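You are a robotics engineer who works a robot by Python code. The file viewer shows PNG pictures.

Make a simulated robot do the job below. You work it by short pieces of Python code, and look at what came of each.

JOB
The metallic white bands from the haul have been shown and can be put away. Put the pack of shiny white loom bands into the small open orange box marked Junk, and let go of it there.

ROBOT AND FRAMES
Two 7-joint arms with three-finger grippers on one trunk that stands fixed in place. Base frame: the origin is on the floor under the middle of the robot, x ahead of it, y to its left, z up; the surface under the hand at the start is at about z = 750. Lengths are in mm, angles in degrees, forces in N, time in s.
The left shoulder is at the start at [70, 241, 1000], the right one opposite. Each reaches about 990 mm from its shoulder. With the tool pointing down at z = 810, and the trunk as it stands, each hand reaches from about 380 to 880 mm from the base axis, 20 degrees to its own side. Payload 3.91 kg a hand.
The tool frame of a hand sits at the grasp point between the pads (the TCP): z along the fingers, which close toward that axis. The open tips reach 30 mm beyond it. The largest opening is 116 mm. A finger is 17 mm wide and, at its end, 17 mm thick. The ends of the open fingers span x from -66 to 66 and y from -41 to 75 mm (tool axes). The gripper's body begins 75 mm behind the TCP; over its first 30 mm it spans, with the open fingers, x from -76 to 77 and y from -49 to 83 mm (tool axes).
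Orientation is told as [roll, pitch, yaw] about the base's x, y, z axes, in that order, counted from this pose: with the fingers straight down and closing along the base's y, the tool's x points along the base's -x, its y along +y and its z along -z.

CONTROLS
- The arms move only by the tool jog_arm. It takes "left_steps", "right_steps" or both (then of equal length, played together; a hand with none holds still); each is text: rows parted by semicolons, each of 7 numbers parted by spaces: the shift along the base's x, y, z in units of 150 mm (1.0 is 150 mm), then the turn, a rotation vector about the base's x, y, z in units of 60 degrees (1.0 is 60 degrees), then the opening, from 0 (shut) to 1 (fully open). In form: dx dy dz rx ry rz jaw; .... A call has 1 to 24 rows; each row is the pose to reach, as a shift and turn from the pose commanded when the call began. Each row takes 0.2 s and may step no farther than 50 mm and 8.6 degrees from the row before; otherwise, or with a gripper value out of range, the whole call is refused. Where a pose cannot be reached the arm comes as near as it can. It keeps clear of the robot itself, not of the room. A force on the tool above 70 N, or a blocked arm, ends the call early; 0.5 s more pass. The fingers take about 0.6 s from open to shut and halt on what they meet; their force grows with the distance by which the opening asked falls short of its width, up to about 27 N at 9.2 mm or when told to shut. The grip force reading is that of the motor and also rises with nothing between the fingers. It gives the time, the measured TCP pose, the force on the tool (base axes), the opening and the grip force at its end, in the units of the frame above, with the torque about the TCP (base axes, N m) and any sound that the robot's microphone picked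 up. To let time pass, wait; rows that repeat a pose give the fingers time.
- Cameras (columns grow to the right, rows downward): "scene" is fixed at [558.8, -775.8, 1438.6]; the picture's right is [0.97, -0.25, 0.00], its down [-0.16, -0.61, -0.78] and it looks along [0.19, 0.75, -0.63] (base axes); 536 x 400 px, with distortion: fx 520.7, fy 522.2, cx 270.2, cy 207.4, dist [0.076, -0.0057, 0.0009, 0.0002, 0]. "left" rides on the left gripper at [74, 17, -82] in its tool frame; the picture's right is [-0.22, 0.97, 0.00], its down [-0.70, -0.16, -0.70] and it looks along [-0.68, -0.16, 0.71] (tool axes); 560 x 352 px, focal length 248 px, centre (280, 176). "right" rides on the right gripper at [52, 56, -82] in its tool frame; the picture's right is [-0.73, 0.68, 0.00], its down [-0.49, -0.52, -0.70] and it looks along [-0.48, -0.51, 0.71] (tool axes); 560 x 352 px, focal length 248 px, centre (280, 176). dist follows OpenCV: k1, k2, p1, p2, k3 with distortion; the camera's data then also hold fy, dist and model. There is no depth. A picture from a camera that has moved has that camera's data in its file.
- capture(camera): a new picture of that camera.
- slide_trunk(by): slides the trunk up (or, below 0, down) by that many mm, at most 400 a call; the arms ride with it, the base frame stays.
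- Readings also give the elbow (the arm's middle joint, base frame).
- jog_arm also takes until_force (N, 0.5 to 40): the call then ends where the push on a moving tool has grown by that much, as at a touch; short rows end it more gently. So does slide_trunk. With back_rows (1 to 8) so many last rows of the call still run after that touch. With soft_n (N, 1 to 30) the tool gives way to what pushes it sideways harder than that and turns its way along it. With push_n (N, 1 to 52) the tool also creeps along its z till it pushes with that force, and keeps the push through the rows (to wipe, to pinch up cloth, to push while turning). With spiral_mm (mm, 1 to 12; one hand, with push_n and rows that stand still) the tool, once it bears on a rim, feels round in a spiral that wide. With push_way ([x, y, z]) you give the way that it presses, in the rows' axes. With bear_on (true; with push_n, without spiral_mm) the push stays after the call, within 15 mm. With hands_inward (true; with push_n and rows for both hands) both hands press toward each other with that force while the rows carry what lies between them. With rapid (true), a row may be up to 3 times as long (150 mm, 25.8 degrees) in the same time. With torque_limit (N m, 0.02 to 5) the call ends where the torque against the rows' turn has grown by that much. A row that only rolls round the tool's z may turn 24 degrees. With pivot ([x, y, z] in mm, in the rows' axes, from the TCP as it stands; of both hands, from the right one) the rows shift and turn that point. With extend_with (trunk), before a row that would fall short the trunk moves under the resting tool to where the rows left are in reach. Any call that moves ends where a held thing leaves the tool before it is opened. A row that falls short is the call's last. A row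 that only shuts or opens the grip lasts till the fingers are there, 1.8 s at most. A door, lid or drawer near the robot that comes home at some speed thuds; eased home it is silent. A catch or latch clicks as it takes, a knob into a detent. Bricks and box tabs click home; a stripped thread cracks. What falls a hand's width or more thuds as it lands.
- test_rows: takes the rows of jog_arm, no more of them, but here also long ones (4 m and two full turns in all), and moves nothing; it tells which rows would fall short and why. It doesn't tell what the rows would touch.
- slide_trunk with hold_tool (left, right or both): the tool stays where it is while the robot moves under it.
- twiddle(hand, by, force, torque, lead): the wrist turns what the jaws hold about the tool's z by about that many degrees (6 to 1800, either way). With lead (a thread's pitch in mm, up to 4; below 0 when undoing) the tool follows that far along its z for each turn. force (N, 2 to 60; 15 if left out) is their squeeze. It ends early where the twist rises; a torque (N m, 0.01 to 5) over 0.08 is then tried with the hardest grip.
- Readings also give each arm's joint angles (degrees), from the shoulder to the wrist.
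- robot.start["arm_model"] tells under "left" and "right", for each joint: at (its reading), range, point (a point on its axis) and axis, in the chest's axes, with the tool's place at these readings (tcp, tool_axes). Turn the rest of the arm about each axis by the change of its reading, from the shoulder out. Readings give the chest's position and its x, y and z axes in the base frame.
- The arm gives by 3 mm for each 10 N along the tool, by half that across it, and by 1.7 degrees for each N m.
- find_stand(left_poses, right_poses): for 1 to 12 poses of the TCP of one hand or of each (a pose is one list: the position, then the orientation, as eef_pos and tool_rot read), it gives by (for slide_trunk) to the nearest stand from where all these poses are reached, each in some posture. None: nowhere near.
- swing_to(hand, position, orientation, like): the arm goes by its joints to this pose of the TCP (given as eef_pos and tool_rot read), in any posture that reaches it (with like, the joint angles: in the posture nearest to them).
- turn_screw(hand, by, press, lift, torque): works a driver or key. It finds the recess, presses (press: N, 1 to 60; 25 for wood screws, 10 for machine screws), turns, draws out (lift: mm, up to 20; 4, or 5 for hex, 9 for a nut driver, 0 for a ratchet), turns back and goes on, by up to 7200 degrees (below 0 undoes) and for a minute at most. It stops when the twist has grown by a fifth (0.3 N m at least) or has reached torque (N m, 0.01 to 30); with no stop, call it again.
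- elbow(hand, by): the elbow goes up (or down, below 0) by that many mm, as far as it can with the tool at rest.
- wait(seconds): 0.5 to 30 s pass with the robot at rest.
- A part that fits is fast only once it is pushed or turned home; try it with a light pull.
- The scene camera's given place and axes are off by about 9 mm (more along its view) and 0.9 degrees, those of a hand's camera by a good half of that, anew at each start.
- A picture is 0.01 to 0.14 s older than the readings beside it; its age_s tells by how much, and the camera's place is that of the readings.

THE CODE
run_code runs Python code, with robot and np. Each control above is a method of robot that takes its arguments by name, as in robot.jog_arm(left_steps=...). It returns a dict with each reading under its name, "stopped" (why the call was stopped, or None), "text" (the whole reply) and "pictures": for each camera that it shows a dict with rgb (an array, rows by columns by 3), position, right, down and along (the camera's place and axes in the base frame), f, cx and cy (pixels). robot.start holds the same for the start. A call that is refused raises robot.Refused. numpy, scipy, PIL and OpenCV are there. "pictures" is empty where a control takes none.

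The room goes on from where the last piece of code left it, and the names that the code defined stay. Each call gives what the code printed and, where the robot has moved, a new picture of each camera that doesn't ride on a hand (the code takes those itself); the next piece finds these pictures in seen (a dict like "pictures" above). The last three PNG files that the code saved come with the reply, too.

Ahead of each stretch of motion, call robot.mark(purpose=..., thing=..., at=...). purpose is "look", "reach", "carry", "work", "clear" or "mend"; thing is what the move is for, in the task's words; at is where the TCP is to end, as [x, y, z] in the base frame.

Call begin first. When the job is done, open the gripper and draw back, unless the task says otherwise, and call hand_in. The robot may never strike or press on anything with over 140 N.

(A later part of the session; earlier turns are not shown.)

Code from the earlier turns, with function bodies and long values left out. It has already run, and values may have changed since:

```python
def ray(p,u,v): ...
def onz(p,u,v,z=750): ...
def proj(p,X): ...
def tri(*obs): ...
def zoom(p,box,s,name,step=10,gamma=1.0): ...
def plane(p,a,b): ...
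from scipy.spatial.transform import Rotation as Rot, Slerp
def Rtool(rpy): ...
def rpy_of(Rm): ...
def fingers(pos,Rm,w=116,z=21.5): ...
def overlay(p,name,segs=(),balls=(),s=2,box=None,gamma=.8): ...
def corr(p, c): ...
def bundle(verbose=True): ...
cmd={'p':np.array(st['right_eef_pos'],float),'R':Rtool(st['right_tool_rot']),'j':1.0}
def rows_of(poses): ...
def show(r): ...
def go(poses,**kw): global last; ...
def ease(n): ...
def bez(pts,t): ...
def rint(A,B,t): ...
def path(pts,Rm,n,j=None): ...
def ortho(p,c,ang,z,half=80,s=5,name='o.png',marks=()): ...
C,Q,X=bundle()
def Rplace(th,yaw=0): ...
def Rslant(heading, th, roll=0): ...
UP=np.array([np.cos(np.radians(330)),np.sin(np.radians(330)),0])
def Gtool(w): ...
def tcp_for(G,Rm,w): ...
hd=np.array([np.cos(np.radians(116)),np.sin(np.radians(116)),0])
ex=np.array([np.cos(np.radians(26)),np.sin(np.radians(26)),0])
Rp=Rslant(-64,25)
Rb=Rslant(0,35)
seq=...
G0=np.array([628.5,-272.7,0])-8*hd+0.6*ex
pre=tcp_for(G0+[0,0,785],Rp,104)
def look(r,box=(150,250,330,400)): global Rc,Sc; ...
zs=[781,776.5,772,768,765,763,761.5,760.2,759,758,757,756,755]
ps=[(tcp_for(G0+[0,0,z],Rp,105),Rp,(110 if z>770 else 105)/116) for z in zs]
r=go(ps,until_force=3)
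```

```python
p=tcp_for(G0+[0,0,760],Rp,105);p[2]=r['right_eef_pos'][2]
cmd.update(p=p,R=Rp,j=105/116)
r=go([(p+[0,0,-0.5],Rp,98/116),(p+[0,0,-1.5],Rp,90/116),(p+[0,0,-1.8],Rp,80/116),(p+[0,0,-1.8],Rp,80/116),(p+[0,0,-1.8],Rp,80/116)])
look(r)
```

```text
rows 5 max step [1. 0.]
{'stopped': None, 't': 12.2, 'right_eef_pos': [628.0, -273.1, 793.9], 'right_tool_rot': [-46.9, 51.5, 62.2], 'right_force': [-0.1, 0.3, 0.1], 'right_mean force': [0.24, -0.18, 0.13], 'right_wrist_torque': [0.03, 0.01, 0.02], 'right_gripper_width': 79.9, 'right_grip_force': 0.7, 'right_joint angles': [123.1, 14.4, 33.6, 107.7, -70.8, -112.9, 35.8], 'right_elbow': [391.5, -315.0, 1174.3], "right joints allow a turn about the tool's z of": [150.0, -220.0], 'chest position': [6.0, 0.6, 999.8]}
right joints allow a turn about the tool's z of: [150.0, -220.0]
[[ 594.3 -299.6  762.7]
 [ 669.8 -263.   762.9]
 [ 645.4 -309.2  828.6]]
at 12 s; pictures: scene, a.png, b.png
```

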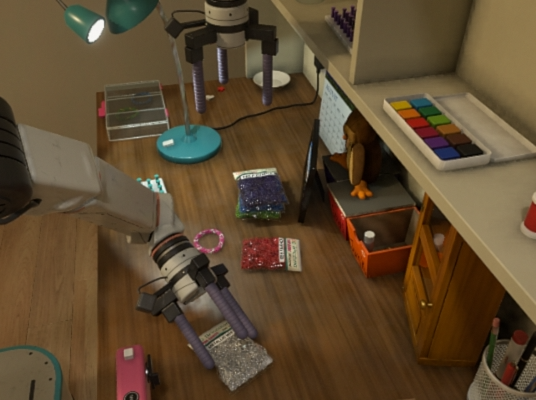

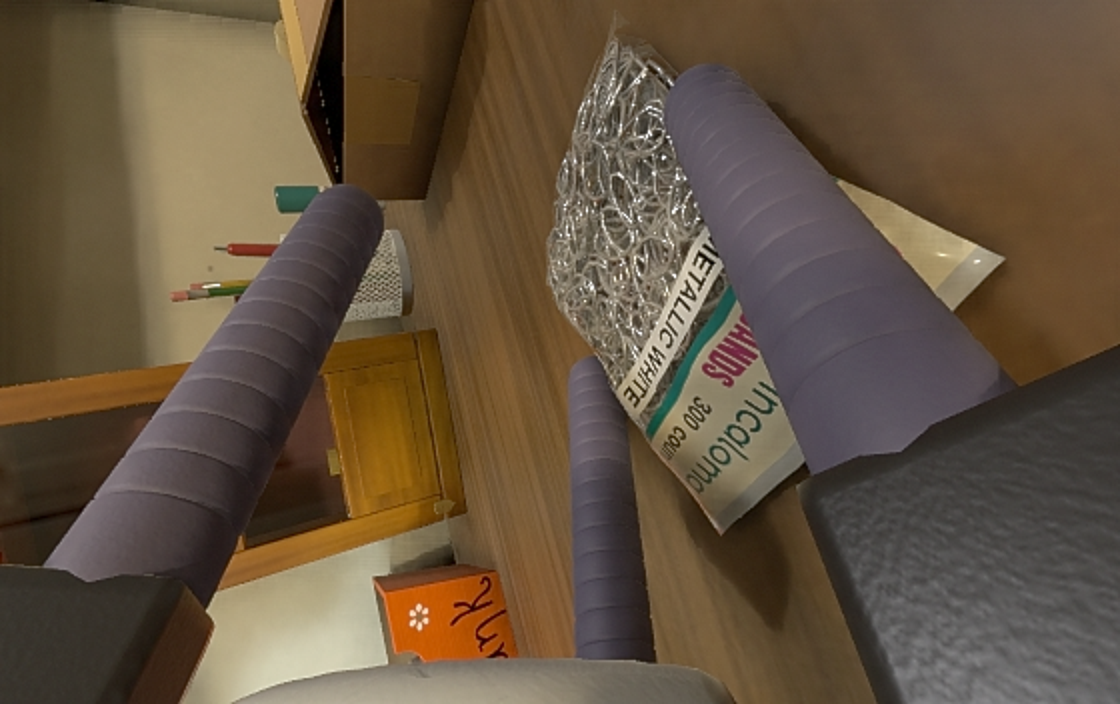

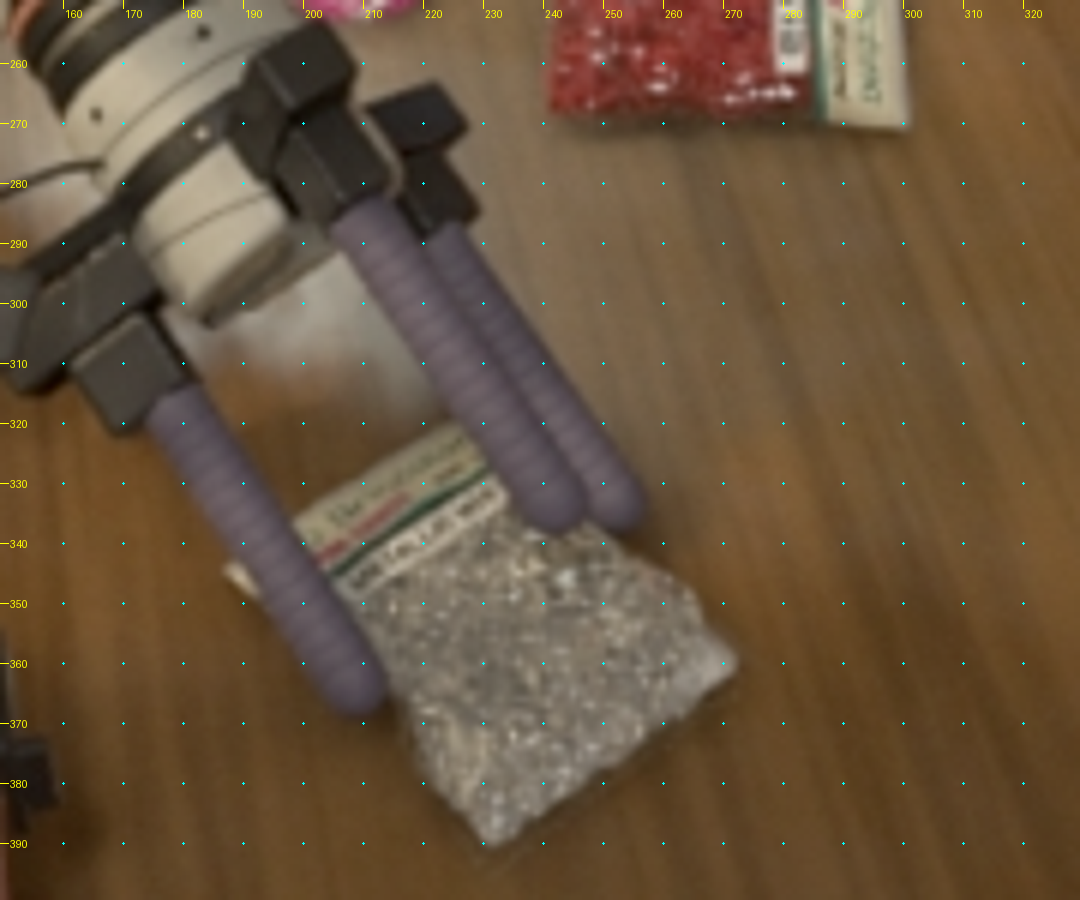

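```python
cmd.update(p=np.array(r['right_eef_pos']))
G1=np.array([632,-281.3,0])
ps=[(tcp_for(G1+[0,0,z],Rp,w),Rp,w/116) for w,z in ((73,763),(66,762.5),(58,762),(58,760.3),(58,760.3))]
r=go(ps)
look(r)
```

```text
rows 5 max step [2.5 0. ]
{'stopped': None, 't': 13.3, 'right_eef_pos': [628.1, -271.3, 786.3], 'right_tool_rot': [-46.7, 51.7, 62.3], 'right_force': [0.1, 0.1, 0.5], 'right_wrist_torque': [-0.04, 0.0, 0.02], 'right_gripper_width': 58.4, 'right_grip_force': 0.7, 'right_joint angles': [122.4, 13.8, 33.4, 107.4, -70.8, -112.5, 36.2], 'right_elbow': [390.4, -310.5, 1170.6], "right joints allow a turn about the tool's z of": [140.0, -220.0], 'chest position': [5.9, 0.6, 999.8]}
right joints allow a turn about the tool's z of: [140.0, -220.0]
[[ 603.7 -295.9  760.2]
 [ 662.4 -267.4  760. ]
 [ 643.6 -303.2  811.3]]
at 13 s; pictures: scene, a.png, b.png
```

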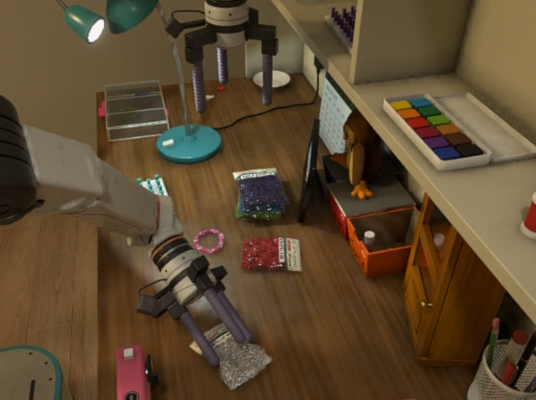

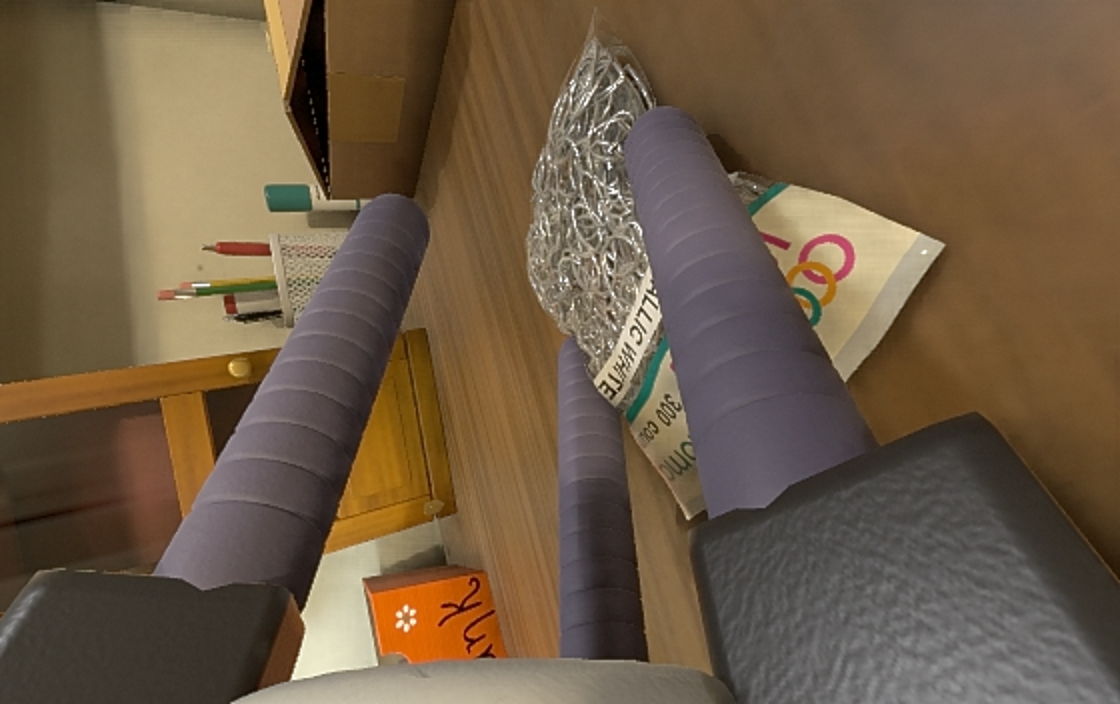

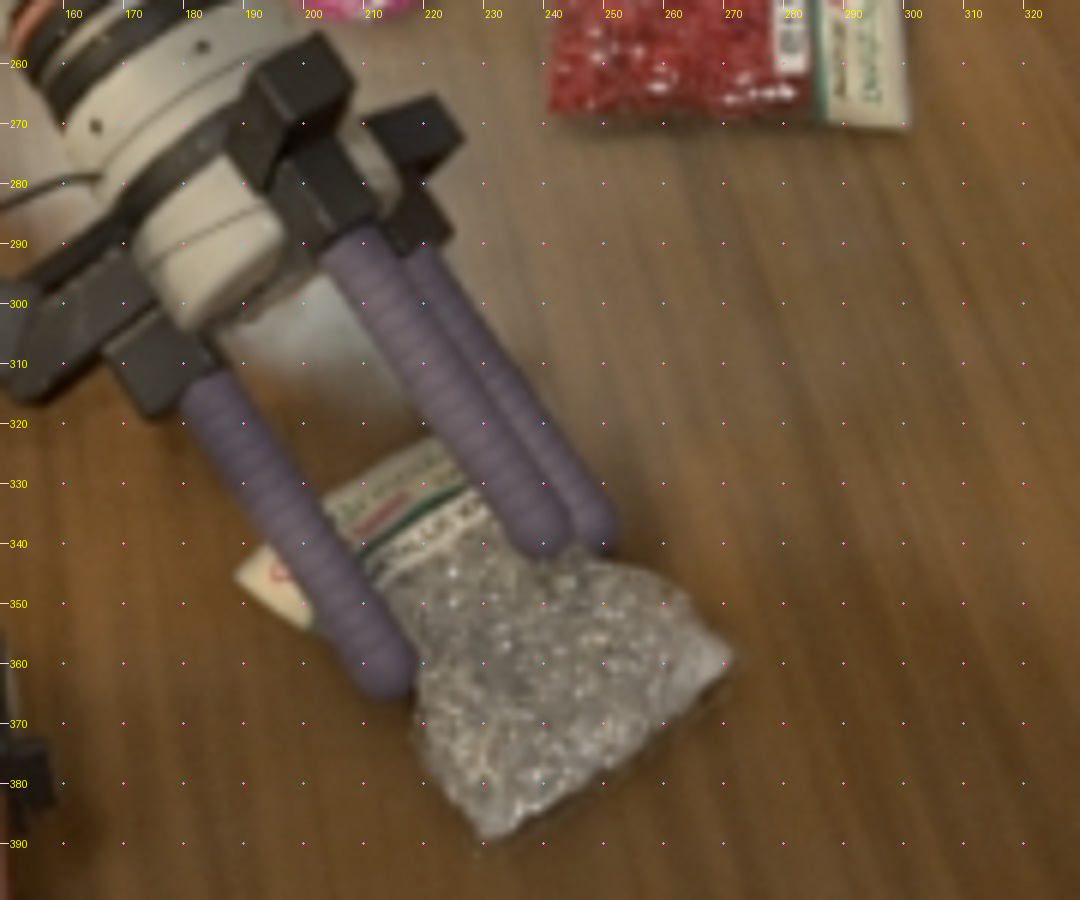

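```python
ps=[(tcp_for(G1+[0,0,z],Rp,w),Rp,w/116) for w,z in ((49,762),(40,762),(30,762),(30,760.3),(30,760.3))]
r=go(ps)
look(r)
```

```text
rows 5 max step [2.5 0. ]
{'stopped': None, 't': 14.4, 'right_eef_pos': [626.6, -267.4, 780.2], 'right_tool_rot': [-47.0, 51.6, 62.0], 'right_force': [-0.3, -0.2, 2.7], 'right_wrist_torque': [-0.02, 0.02, 0.01], 'right_gripper_width': 30.4, 'right_grip_force': 1.8, 'right_joint angles': [121.7, 12.8, 33.2, 107.1, -70.6, -112.3, 37.0], 'right_elbow': [396.2, -304.9, 1169.2], "right joints allow a turn about the tool's z of": [140.0, -230.0], 'chest position': [5.8, 0.7, 999.8]}
right joints allow a turn about the tool's z of: [140.0, -230.0]
[[ 614.4 -289.3  760.3]
 [ 651.4 -271.5  760.4]
 [ 639.4 -294.   792.6]]
at 15 s; pictures: scene, a.png, b.png
```

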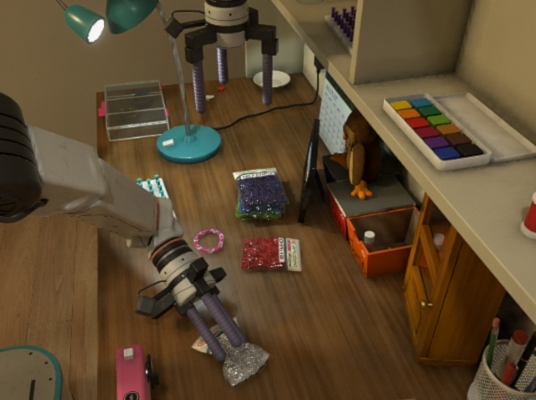

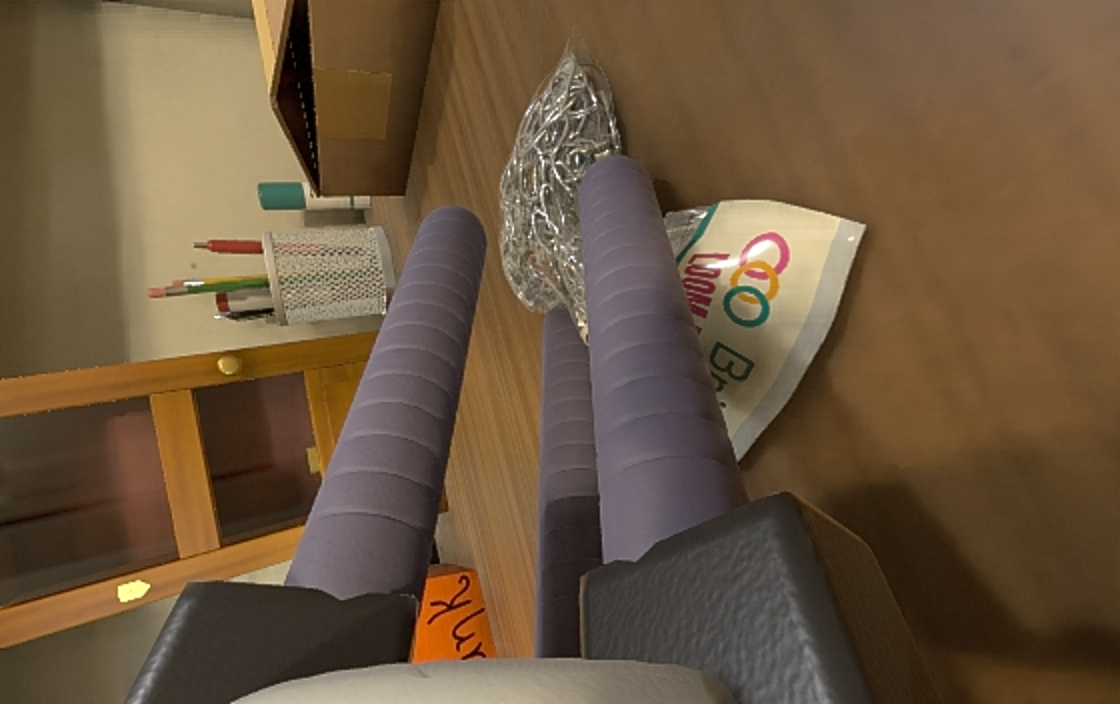

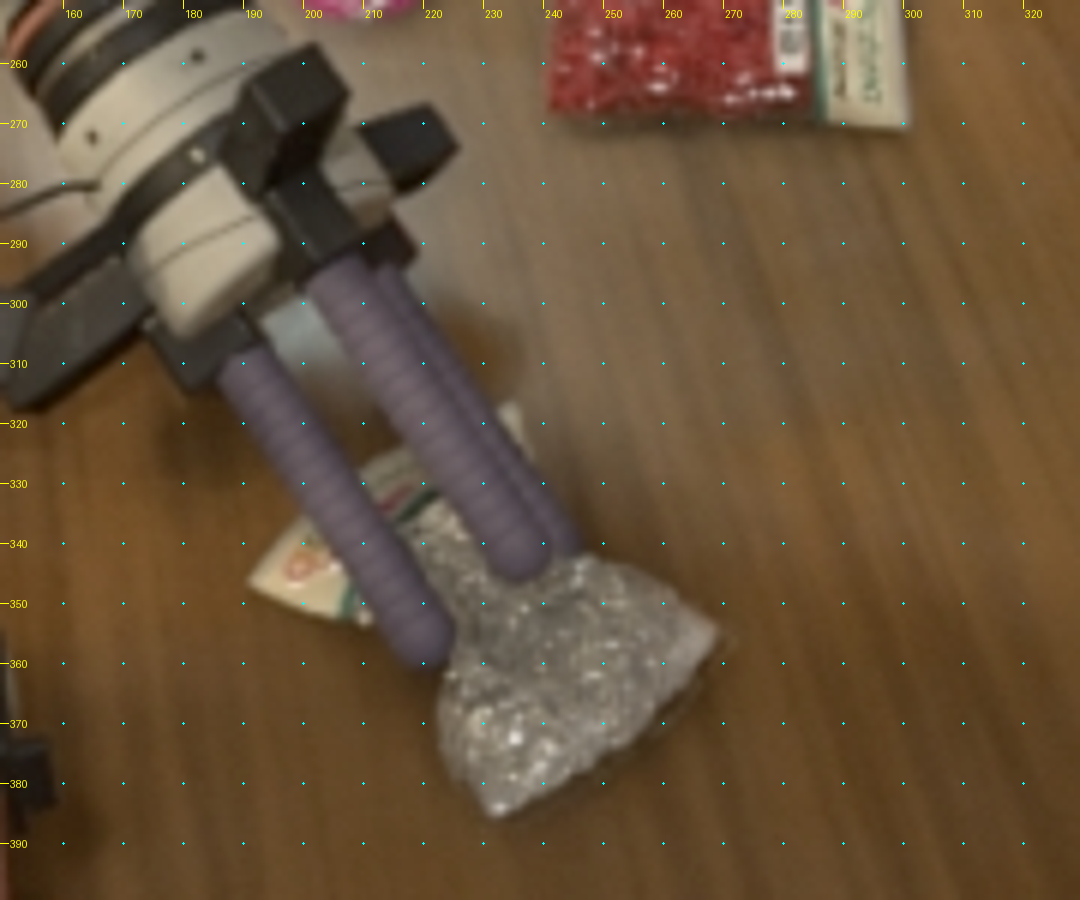

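```python
W=22
Rb=Rslant(0,35)
robot.mark(purpose='carry',thing='pack of shiny white loom bands',at=list(tcp_for([965,-152,812],Rb,W).round(1)))
p=tcp_for(G1+[0,0,761.5],Rp,W)
ps=[(p,Rp,W/116)]*2+[(p+np.array([4*t*t,6*t*t,55*t]),Rp,W/116) for t in ease(6)]
r=go(ps)
look(r)
```

```text
rows 8 max step [13.4  0. ]
{'stopped': None, 't': 16.6, 'right_eef_pos': [630.2, -260.0, 834.8], 'right_tool_rot': [-46.9, 51.5, 62.2], 'right_force': [-0.6, -0.4, -0.7], 'right_wrist_torque': [0.0, 0.01, 0.02], 'right_gripper_width': 21.9, 'right_grip_force': 2.1, 'right_joint angles': [127.4, 14.1, 35.5, 108.1, -66.7, -114.4, 33.2], 'right_elbow': [377.8, -312.0, 1200.4], "right joints allow a turn about the tool's z of": [150.0, -220.0], 'chest position': [5.9, 0.6, 999.4]}
right joints allow a turn about the tool's z of: [150.0, -220.0]
[[ 621.8 -281.1  816.8]
 [ 652.1 -266.4  816.9]
 [ 642.3 -285.   843.3]]
at 17 s; pictures: scene, a.png, b.png
```

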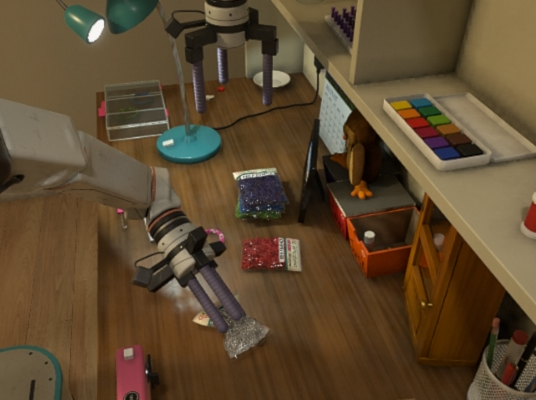

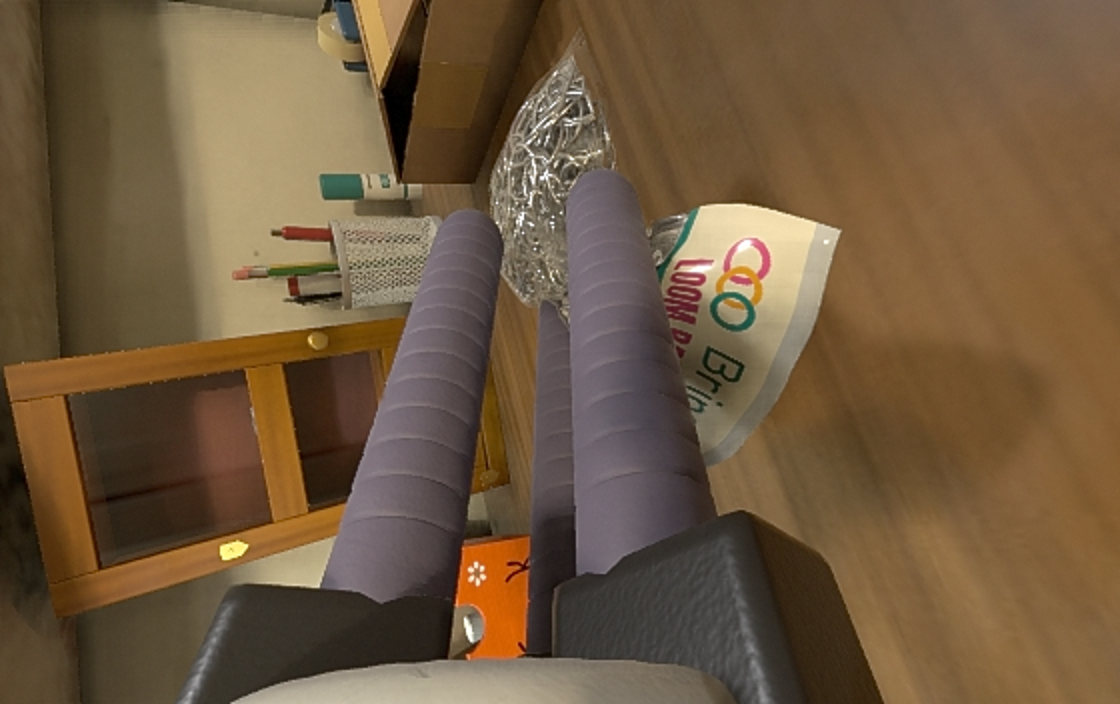

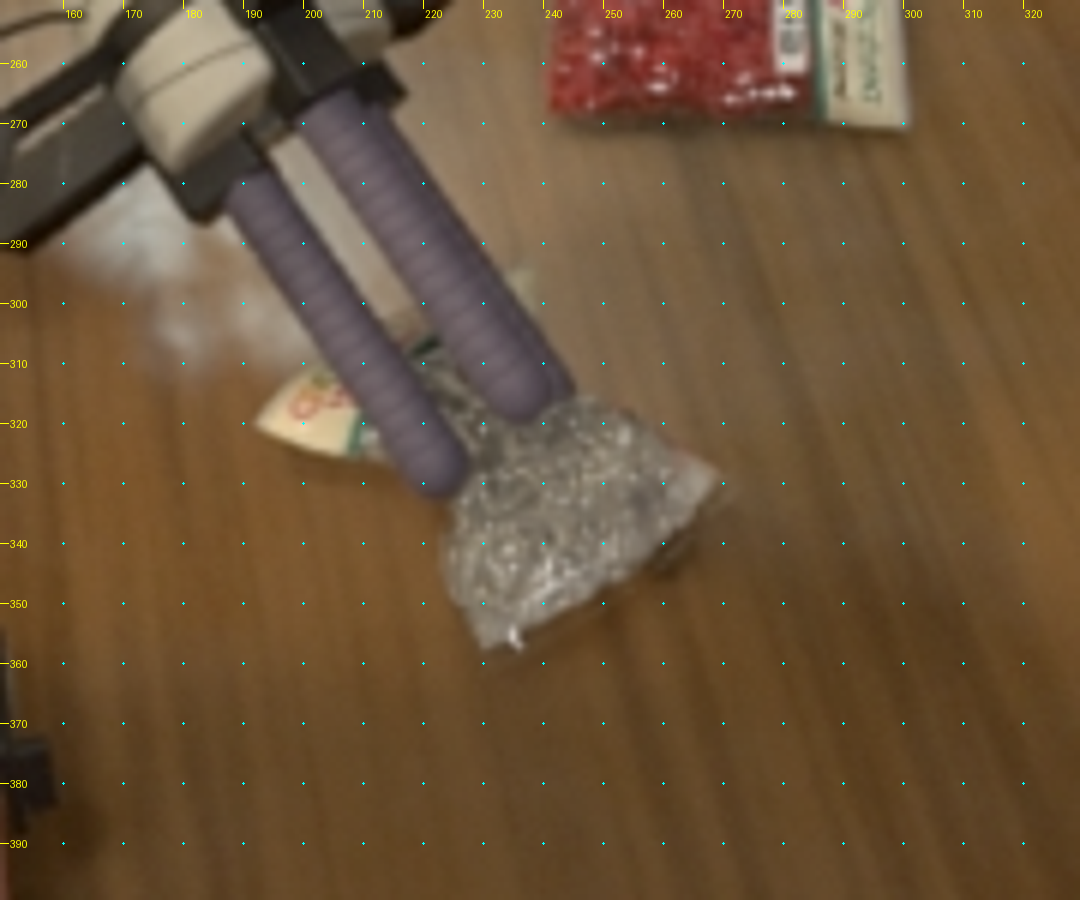

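```python
pos=np.array(r['right_eef_pos']);Rm=Rtool(r['right_tool_rot']);Gc=pos+Rm@Gtool(W)
def loc(Xp): d=Xp-Gc; return np.round([d@-hd,d@ex,d[2]],1)
PT={}
for n,a,b in [('hdr R',(192,320),(420.5,114)),('bot R',(230,359),(290,17)),('green R',(207.5,325.5),(348,104))]:
    Xp,e=tri((Sc,*a),(Rc,*b));print(n,Xp,e,loc(Xp));PT[n]=Rm.T@(Xp-pos)
for n,a in [('hdr L',(238,292)),('bot L',(272,330))]:
    for z in (800,805,810): print(n,loc(onz(Sc,*a,z)))
```

```text
hdr R [ 580.4 -250.5  806.1] [0.7, 0.7] [-45.7 -40.6 -10.7]
bot R [ 621.9 -333.8  806.8] [0.2, 0.2] [ 47.4 -39.8 -10. ]
green R [ 601.7 -269.1  809.9] [1.5, 1.5] [-19.6 -29.6  -6.9]
hdr L [-48.7  49.1 -16.8]
hdr L [-45.   46.4 -11.8]
hdr L [-41.3  43.8  -6.8]
bot L [ 44.2  41.6 -16.8]
bot L [ 47.1  39.  -11.8]
bot L [50.1 36.5 -6.8]
at 17 s; pictures: none, as the robot has not moved
```

```python
Gs=cmd['p']+cmd['R']@Gtool(W)
ps=[]
for t in ease(22):
    G=bez([Gs,[680,-190,872],[760,-150,862],[850,-151.7,857],[957,-151.7,853]],t)
    s=min(1,t/.8);s=1-(1-s)**1.6
    Rm=Rslant(-64*(1-s),25+7*t)
    ps.append((tcp_for(G,Rm,W),Rm,W/116))
print(np.round([p for p,_,_ in ps]))
tr=robot.test_rows(right_steps=rows_of(ps+[(tcp_for([962,-151.7,800],Rslant(0,45),W),Rslant(0,45),W/116)]))['text'];print(tr)
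if 'every row' in tr:
    robot.mark(purpose='carry',thing='pack of shiny white loom bands',at=list(tcp_for([962,-151.7,800],Rslant(0,45),W).round(1)))
    r=go(ps)
    look(r,(280,140,450,300))
```

```text
[[ 630. -260.  836.]
 [ 633. -254.  839.]
 [ 637. -246.  845.]
 [ 644. -235.  851.]
 [ 653. -224.  858.]
 [ 664. -212.  864.]
 [ 677. -200.  869.]
 [ 693. -189.  873.]
 [ 711. -180.  876.]
 [ 731. -172.  878.]
 [ 753. -165.  879.]
 [ 776. -160.  879.]
 [ 800. -157.  878.]
 [ 823. -155.  877.]
 [ 847. -153.  876.]
 [ 869. -152.  876.]
 [ 889. -152.  875.]
 [ 907. -152.  874.]
 [ 922. -152.  873.]
 [ 934. -152.  873.]
 [ 941. -152.  873.]
 [ 944. -152.  873.]]
rows 23 max step [51.5 13. ]
every row is in reach
rows 22 max step [23.8  6.1]
{'stopped': None, 't': 21.5, 'right_eef_pos': [946.1, -150.5, 872.2], 'right_tool_rot': [-39.0, 47.2, 132.7], 'right_force': [-0.1, 0.0, -0.5], 'right_wrist_torque': [0.02, 0.01, 0.02], 'right_gripper_width': 21.5, 'right_grip_force': 1.5, 'right_joint angles': [109.3, 17.5, 50.5, 61.7, -105.7, -36.9, -67.8], 'right_elbow': [416.2, -327.0, 1098.9], "right joints allow a turn about the tool's z of": [260.0, -100.0], 'chest position': [4.9, 0.1, 1000.8]}
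right joints allow a turn about the tool's z of: [260.0, -100.0]
[[ 959.4 -167.   852.6]
 [ 959.2 -133.7  852.7]
 [ 974.5 -150.3  877.2]]
at 22 s; pictures: scene, a.png, b.png
```

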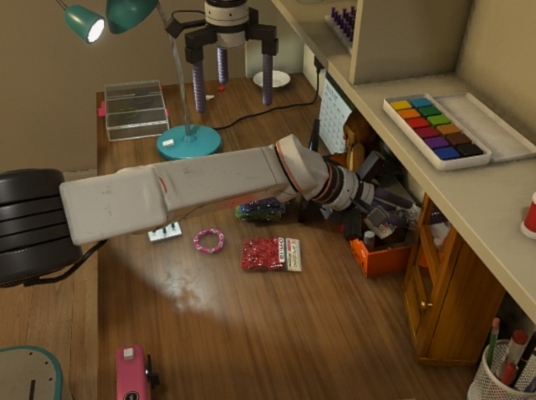

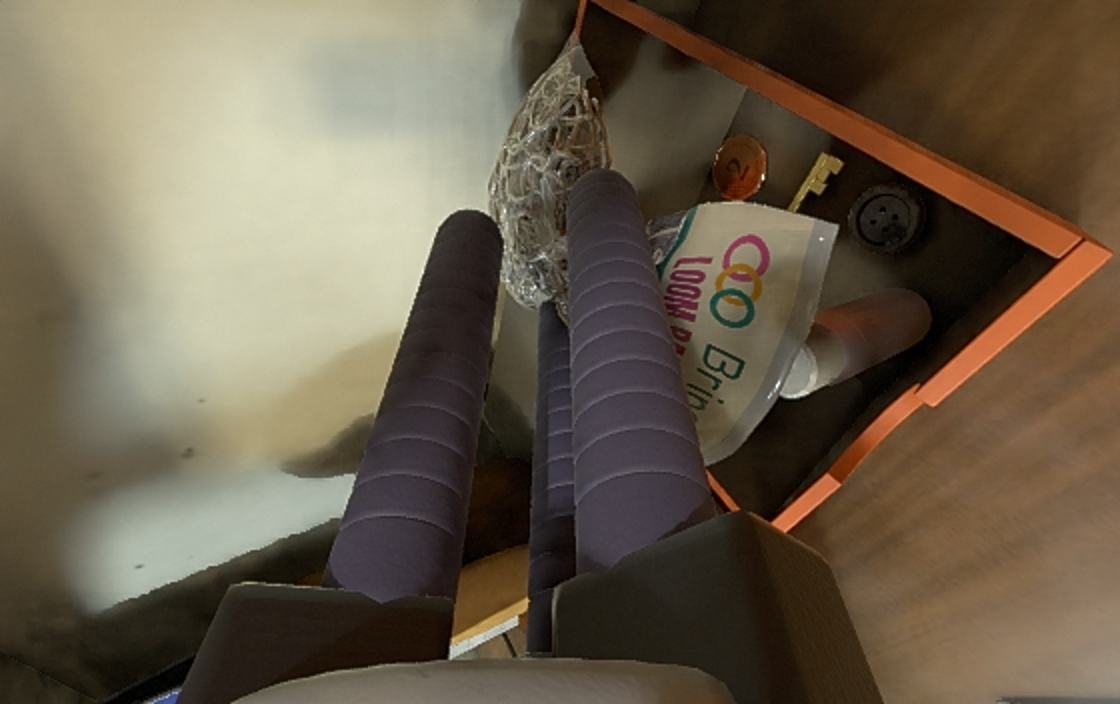

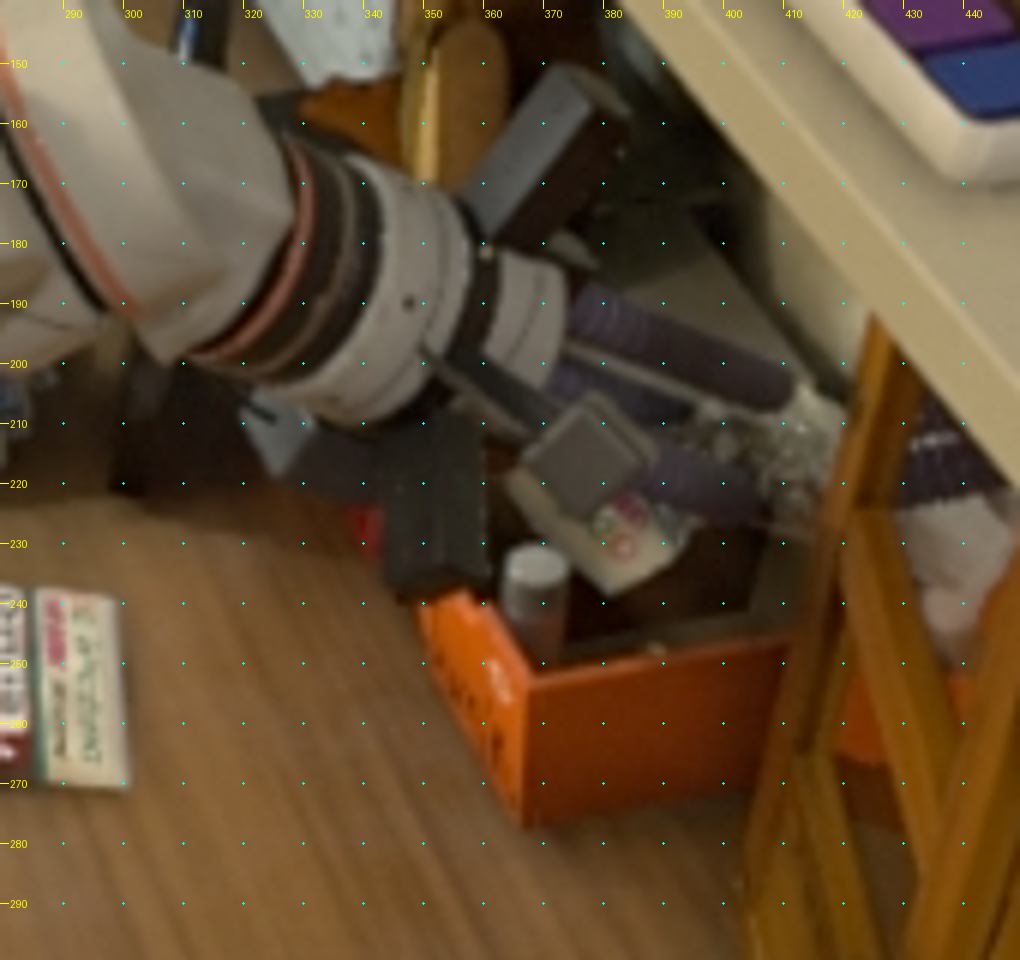

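```python
rim=[X['boxFR'],X['boxFL'],X['boxBL'],X['boxBR'],X['boxFR']]
overlay(Rc,'a.png',segs=[rim],balls=[(X['bottle'],9)],gamma=.6)
print('FR',onz(Rc,557,126,824),'notchR',onz(Rc,467,203,824),'notchL',onz(Rc,421,242.5,824),'right edge',onz(Rc,316,0,824),'back',onz(Rc,288,12,824))
print('hdr R',tri((Sc,381,238.5),(Rc,419.5,112)))
pos=np.array(r['right_eef_pos']);Rm=Rtool(r['right_tool_rot'])
print({n:(pos+Rm@v).round(1) for n,v in PT.items()})
for z in (850,855,860): print(z,[onz(Rc,*uv,z).round() for uv in [(405,165),(390,197),(370,224),(354,232)]])
print('vial base',onz(Rc,465,155,753),'button',onz(Rc,443,109,755),'coin',onz(Rc,370,83,755))
R2=Rc
overlay(Sc,'b.png',segs=[[[860,-400,1065],[854,100,1066]],[[858,-150,1065],[858,-150,1000]]],s=4,box=(230,80,480,300))
```

```text
FR [ 888.21884793 -200.41069729  824.        ] notchR [ 887.81187375 -165.04206418  824.        ] notchL [ 887.42965952 -135.67957583  824.        ] right edge [1004.81854522 -200.169995    824.        ] back [1027.18309406 -188.02315433  824.        ]
hdr R (array([ 914.8, -188.9,  841.7]), [1.9, 1.9])
{'hdr R': array([ 912.9, -191.4,  847.2]), 'bot R': array([1005.4, -189.8,  837. ]), 'green R': array([ 939.2, -180.1,  847.9])}
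850 [array([ 907., -176.,  850.]), array([ 904., -162.,  850.]), array([ 903., -145.,  850.]), array([ 906., -134.,  850.])]
855 [array([ 906., -179.,  855.]), array([ 903., -165.,  855.]), array([ 902., -149.,  855.]), array([ 905., -139.,  855.])]
860 [array([ 904., -181.,  860.]), array([ 901., -169.,  860.]), array([ 901., -154.,  860.]), array([ 903., -145.,  860.])]
vial base [ 911.89575791 -150.42492848  753.        ] button [ 939.20414334 -166.39338305  755.        ] coin [ 996.34998706 -154.37256348  755.        ]
at 22 s; pictures: a.png, b.png
```

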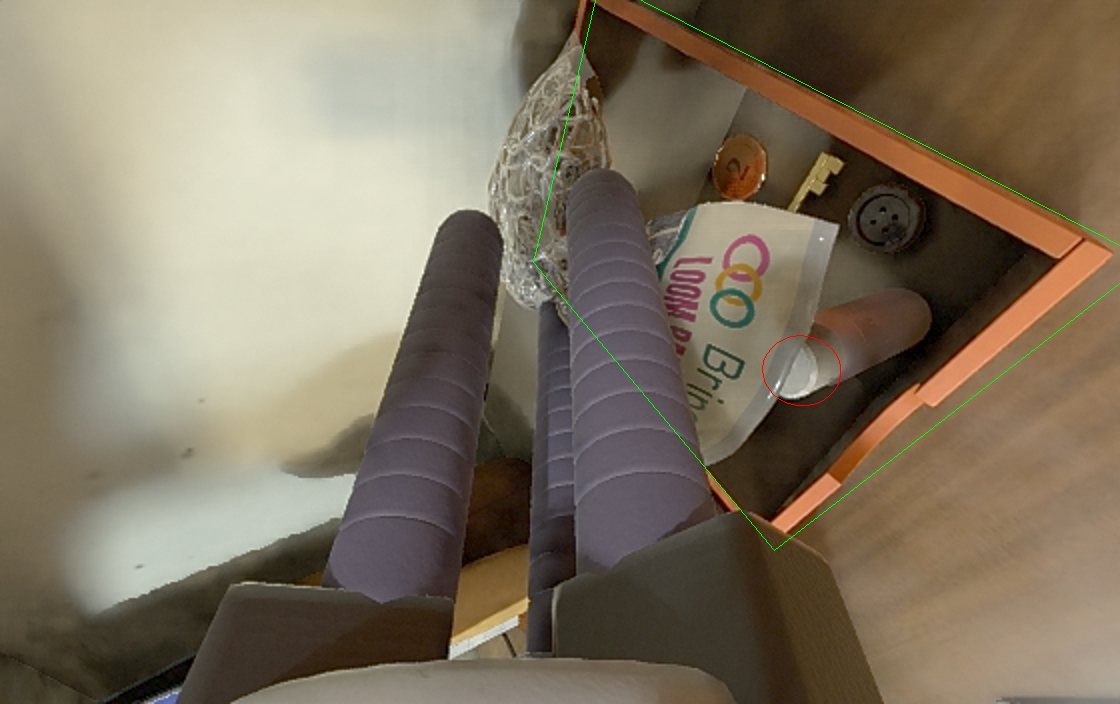

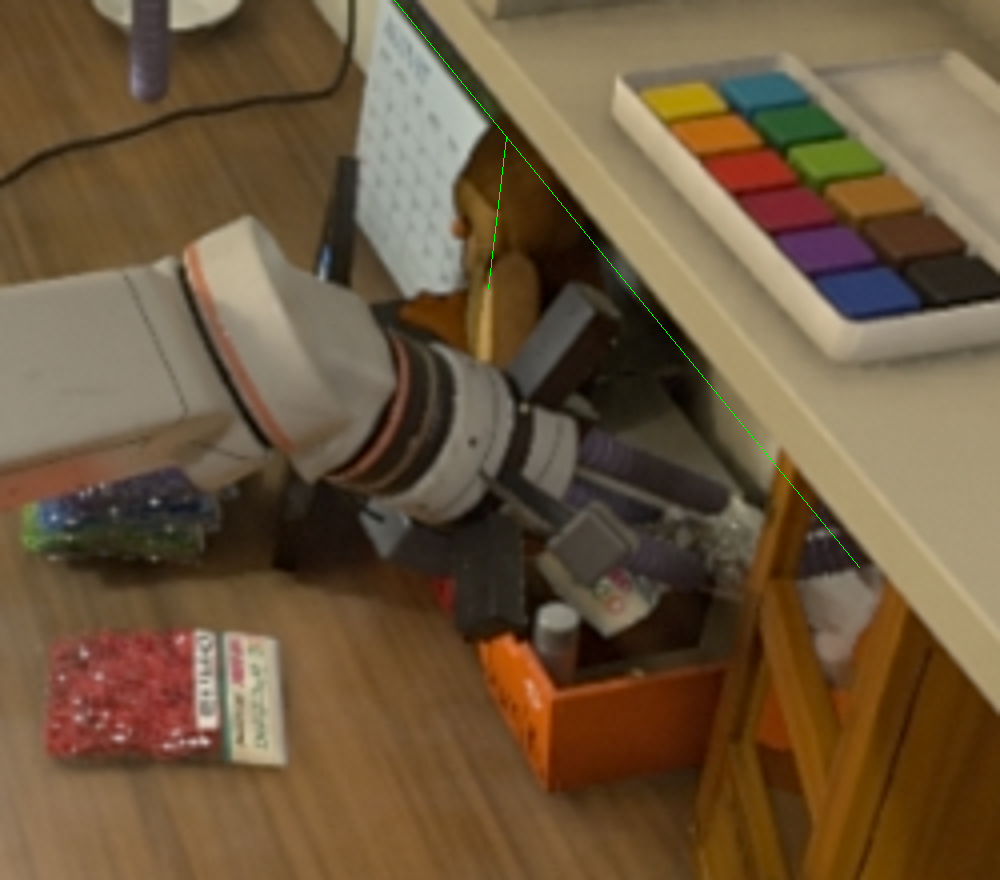

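```python
Gs=cmd['p']+cmd['R']@Gtool(W);Ge=np.array([961,-151.7,801.])
ps=[]
for t in ease(11):
    Rm=Rslant(0,32+13*t)
    ps.append((tcp_for(Gs+(Ge-Gs)*t,Rm,W),Rm,W/116))
r=go(ps,until_force=6)
look(r,(280,140,450,300))
overlay(Rc,'a.png',gamma=.6)
```

```text
rows 11 max step [6.8 1.8]
{'stopped': None, 't': 25.5, 'right_eef_pos': [954.8, -150.8, 823.7], 'right_tool_rot': [-27.1, 37.8, 140.7], 'right_force': [0.0, 0.3, 0.8], 'right_wrist_torque': [0.0, 0.04, -0.02], 'right_gripper_width': 21.5, 'right_grip_force': 0.9, 'right_joint angles': [101.5, 12.9, 56.9, 46.1, -78.5, -44.8, -94.9], 'right_elbow': [432.1, -294.6, 1057.8], "right joints allow a turn about the tool's z of": [320.0, -70.0], 'chest position': [4.8, 0.2, 1000.8]}
right joints allow a turn about the tool's z of: [320.0, -70.0]
[[ 963.4 -167.3  801.6]
 [ 963.2 -134.   801.8]
 [ 983.6 -150.7  822.3]]
at 26 s; pictures: scene, b.png, a.png
```

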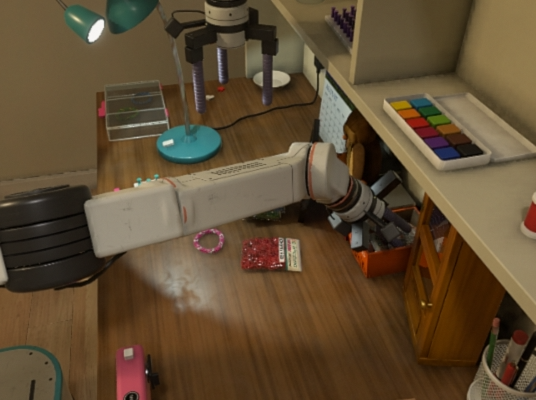

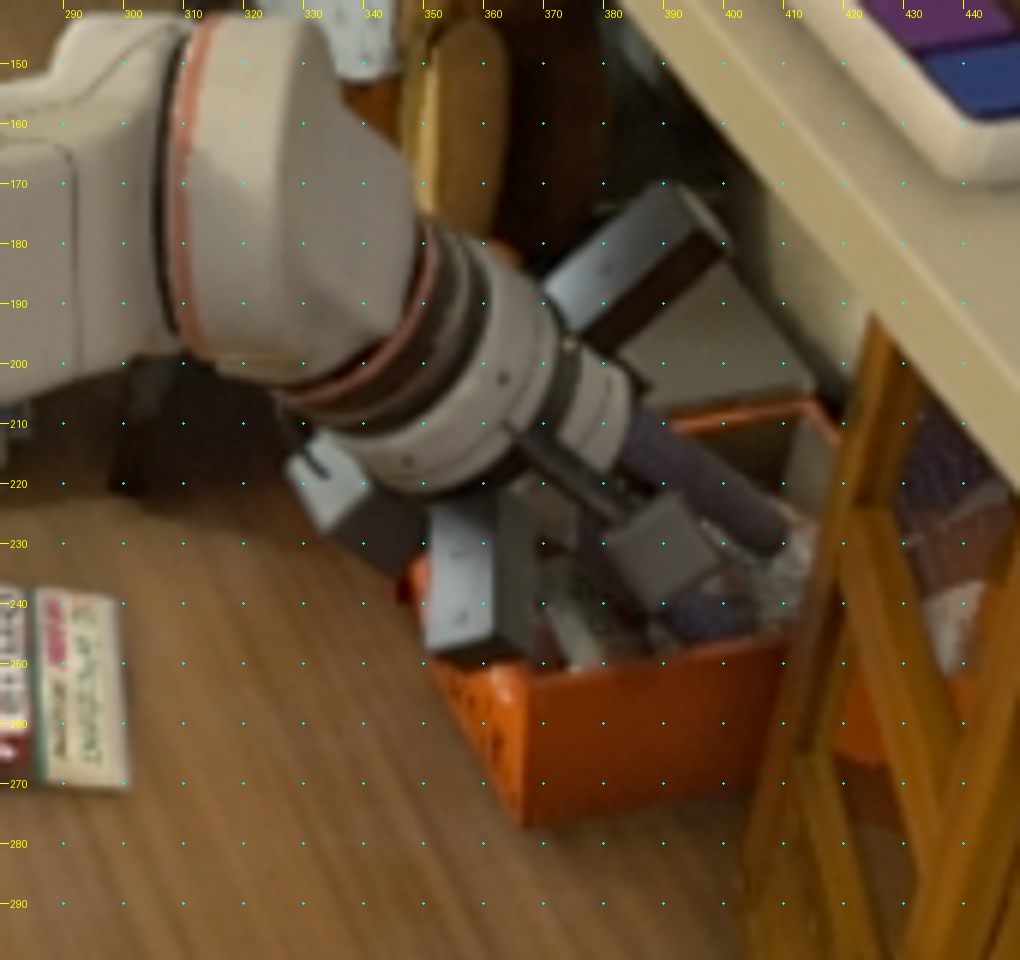

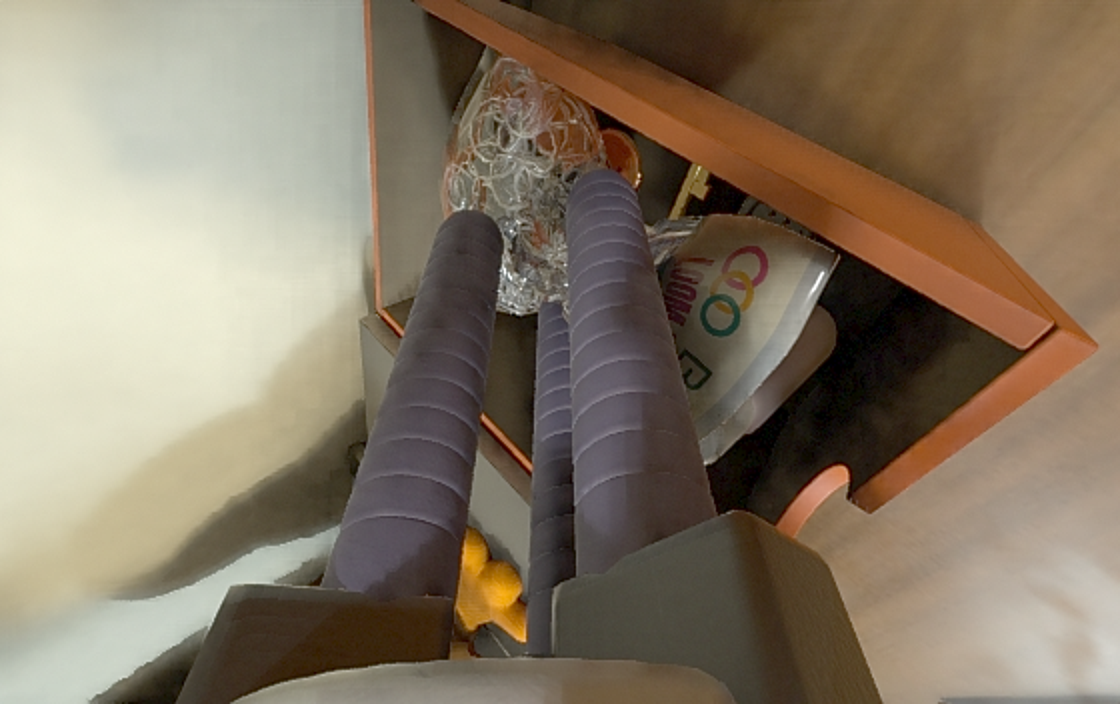

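```python
robot.mark(purpose='clear',thing='pack of shiny white loom bands',at=[740,-165,925])
ps=[]
for w,z,th in ((30,801,45),(39,801,45),(48,801,45),(55,801.5,45),(55,803,44.7),(59,807,44),(59,812,43)):
    Rm=Rslant(0,th);ps.append((tcp_for([961,-151.5,z],Rm,w),Rm,w/116))
r=go(ps)
look(r,(280,140,450,300))
overlay(Rc,'a.png',gamma=.6)
```

```text
rows 7 max step [5. 1.]
{'stopped': None, 't': 28.1, 'right_eef_pos': [959.8, -150.5, 840.8], 'right_tool_rot': [-28.3, 39.0, 139.7], 'right_force': [-0.3, 0.6, -0.9], 'right_wrist_torque': [0.03, 0.01, -0.01], 'right_gripper_width': 58.6, 'right_grip_force': 0.2, 'right_joint angles': [102.6, 12.5, 56.3, 45.6, -78.8, -44.3, -94.4], 'right_elbow': [433.7, -294.6, 1062.3], "right joints allow a turn about the tool's z of": [320.0, -70.0], 'chest position': [4.9, 0.2, 1000.8]}
right joints allow a turn about the tool's z of: [320.0, -70.0]
[[ 962.6 -183.1  812.2]
 [ 962.5 -117.6  812.5]
 [1001.3 -150.5  853.7]]
at 29 s; pictures: scene, b.png, a.png
```

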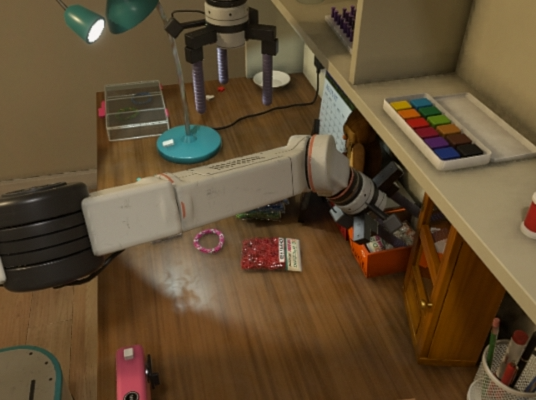

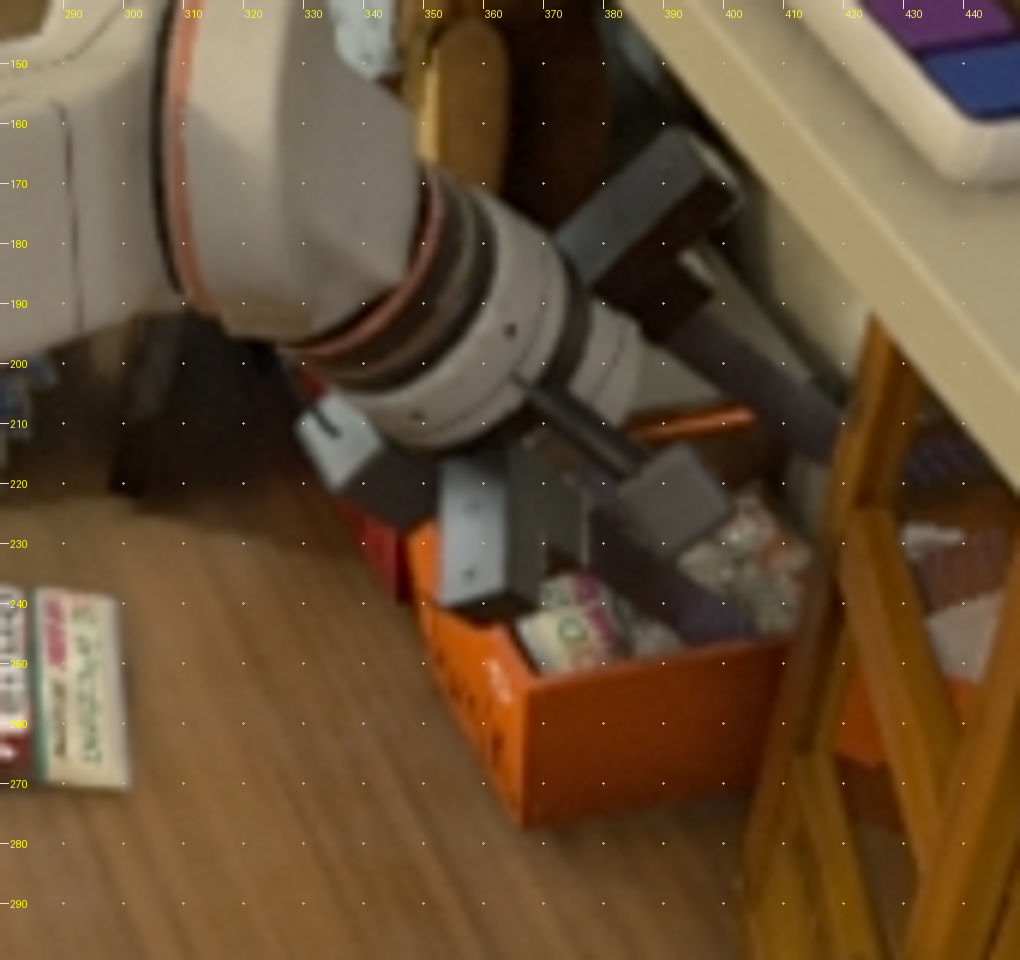

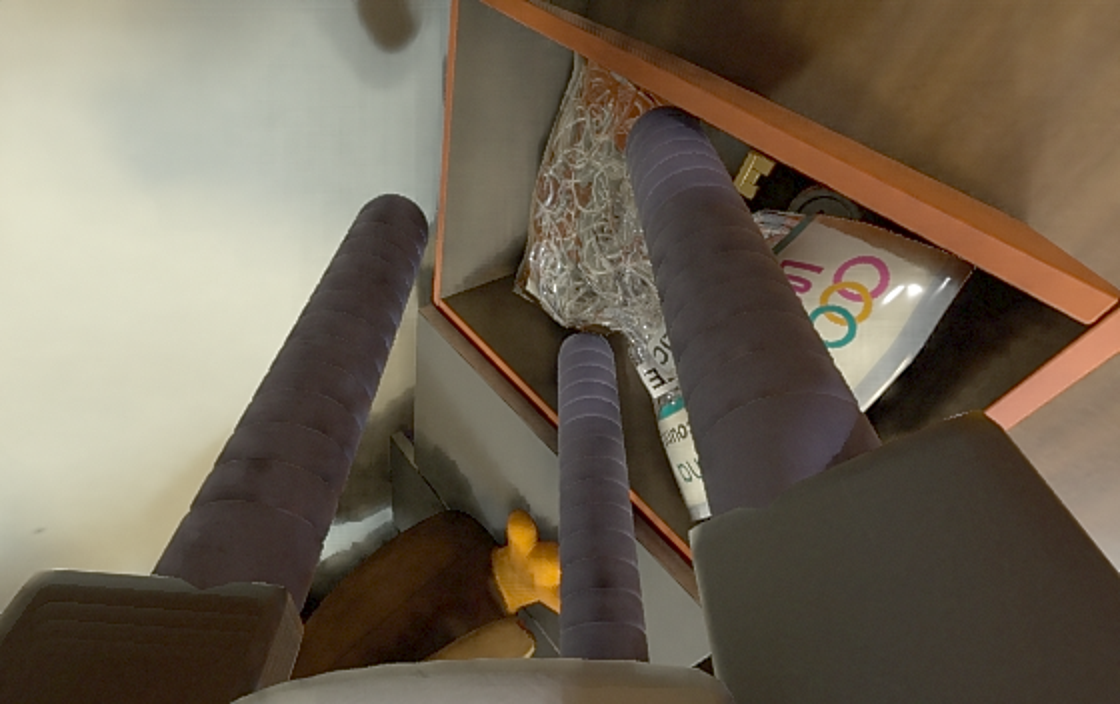

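```python
ps=[]
for t in ease(8):
    Rm=Rslant(0,43-11*t);w=59
    ps.append((tcp_for(bez([[961,-151.5,812],[961,-151.5,848],[930,-151.5,858]],t),Rm,w),Rm,w/116))
r=go(ps)
look(r,(280,140,450,300))
overlay(Rc,'a.png',gamma=.6)
```

```text
rows 8 max step [10.7  2. ]
{'stopped': None, 't': 30.8, 'right_eef_pos': [922.1, -152.7, 884.6], 'right_tool_rot': [-38.6, 47.1, 132.9], 'right_force': [-0.9, 0.1, 0.3], 'right_wrist_torque': [0.0, -0.01, 0.0], 'right_gripper_width': 58.6, 'right_grip_force': 0.0, 'right_joint angles': [113.9, 19.6, 47.9, 69.2, -107.1, -38.3, -62.6], 'right_elbow': [402.7, -343.2, 1123.8], "right joints allow a turn about the tool's z of": [250.0, -200.0], 'chest position': [5.0, -1.5, 999.2]}
right joints allow a turn about the tool's z of: [250.0, -200.0]
[[ 930.4 -185.4  857.1]
 [ 930.1 -119.9  857.2]
 [ 960.4 -152.5  905.2]]
at 31 s; pictures: scene, b.png, a.png
```

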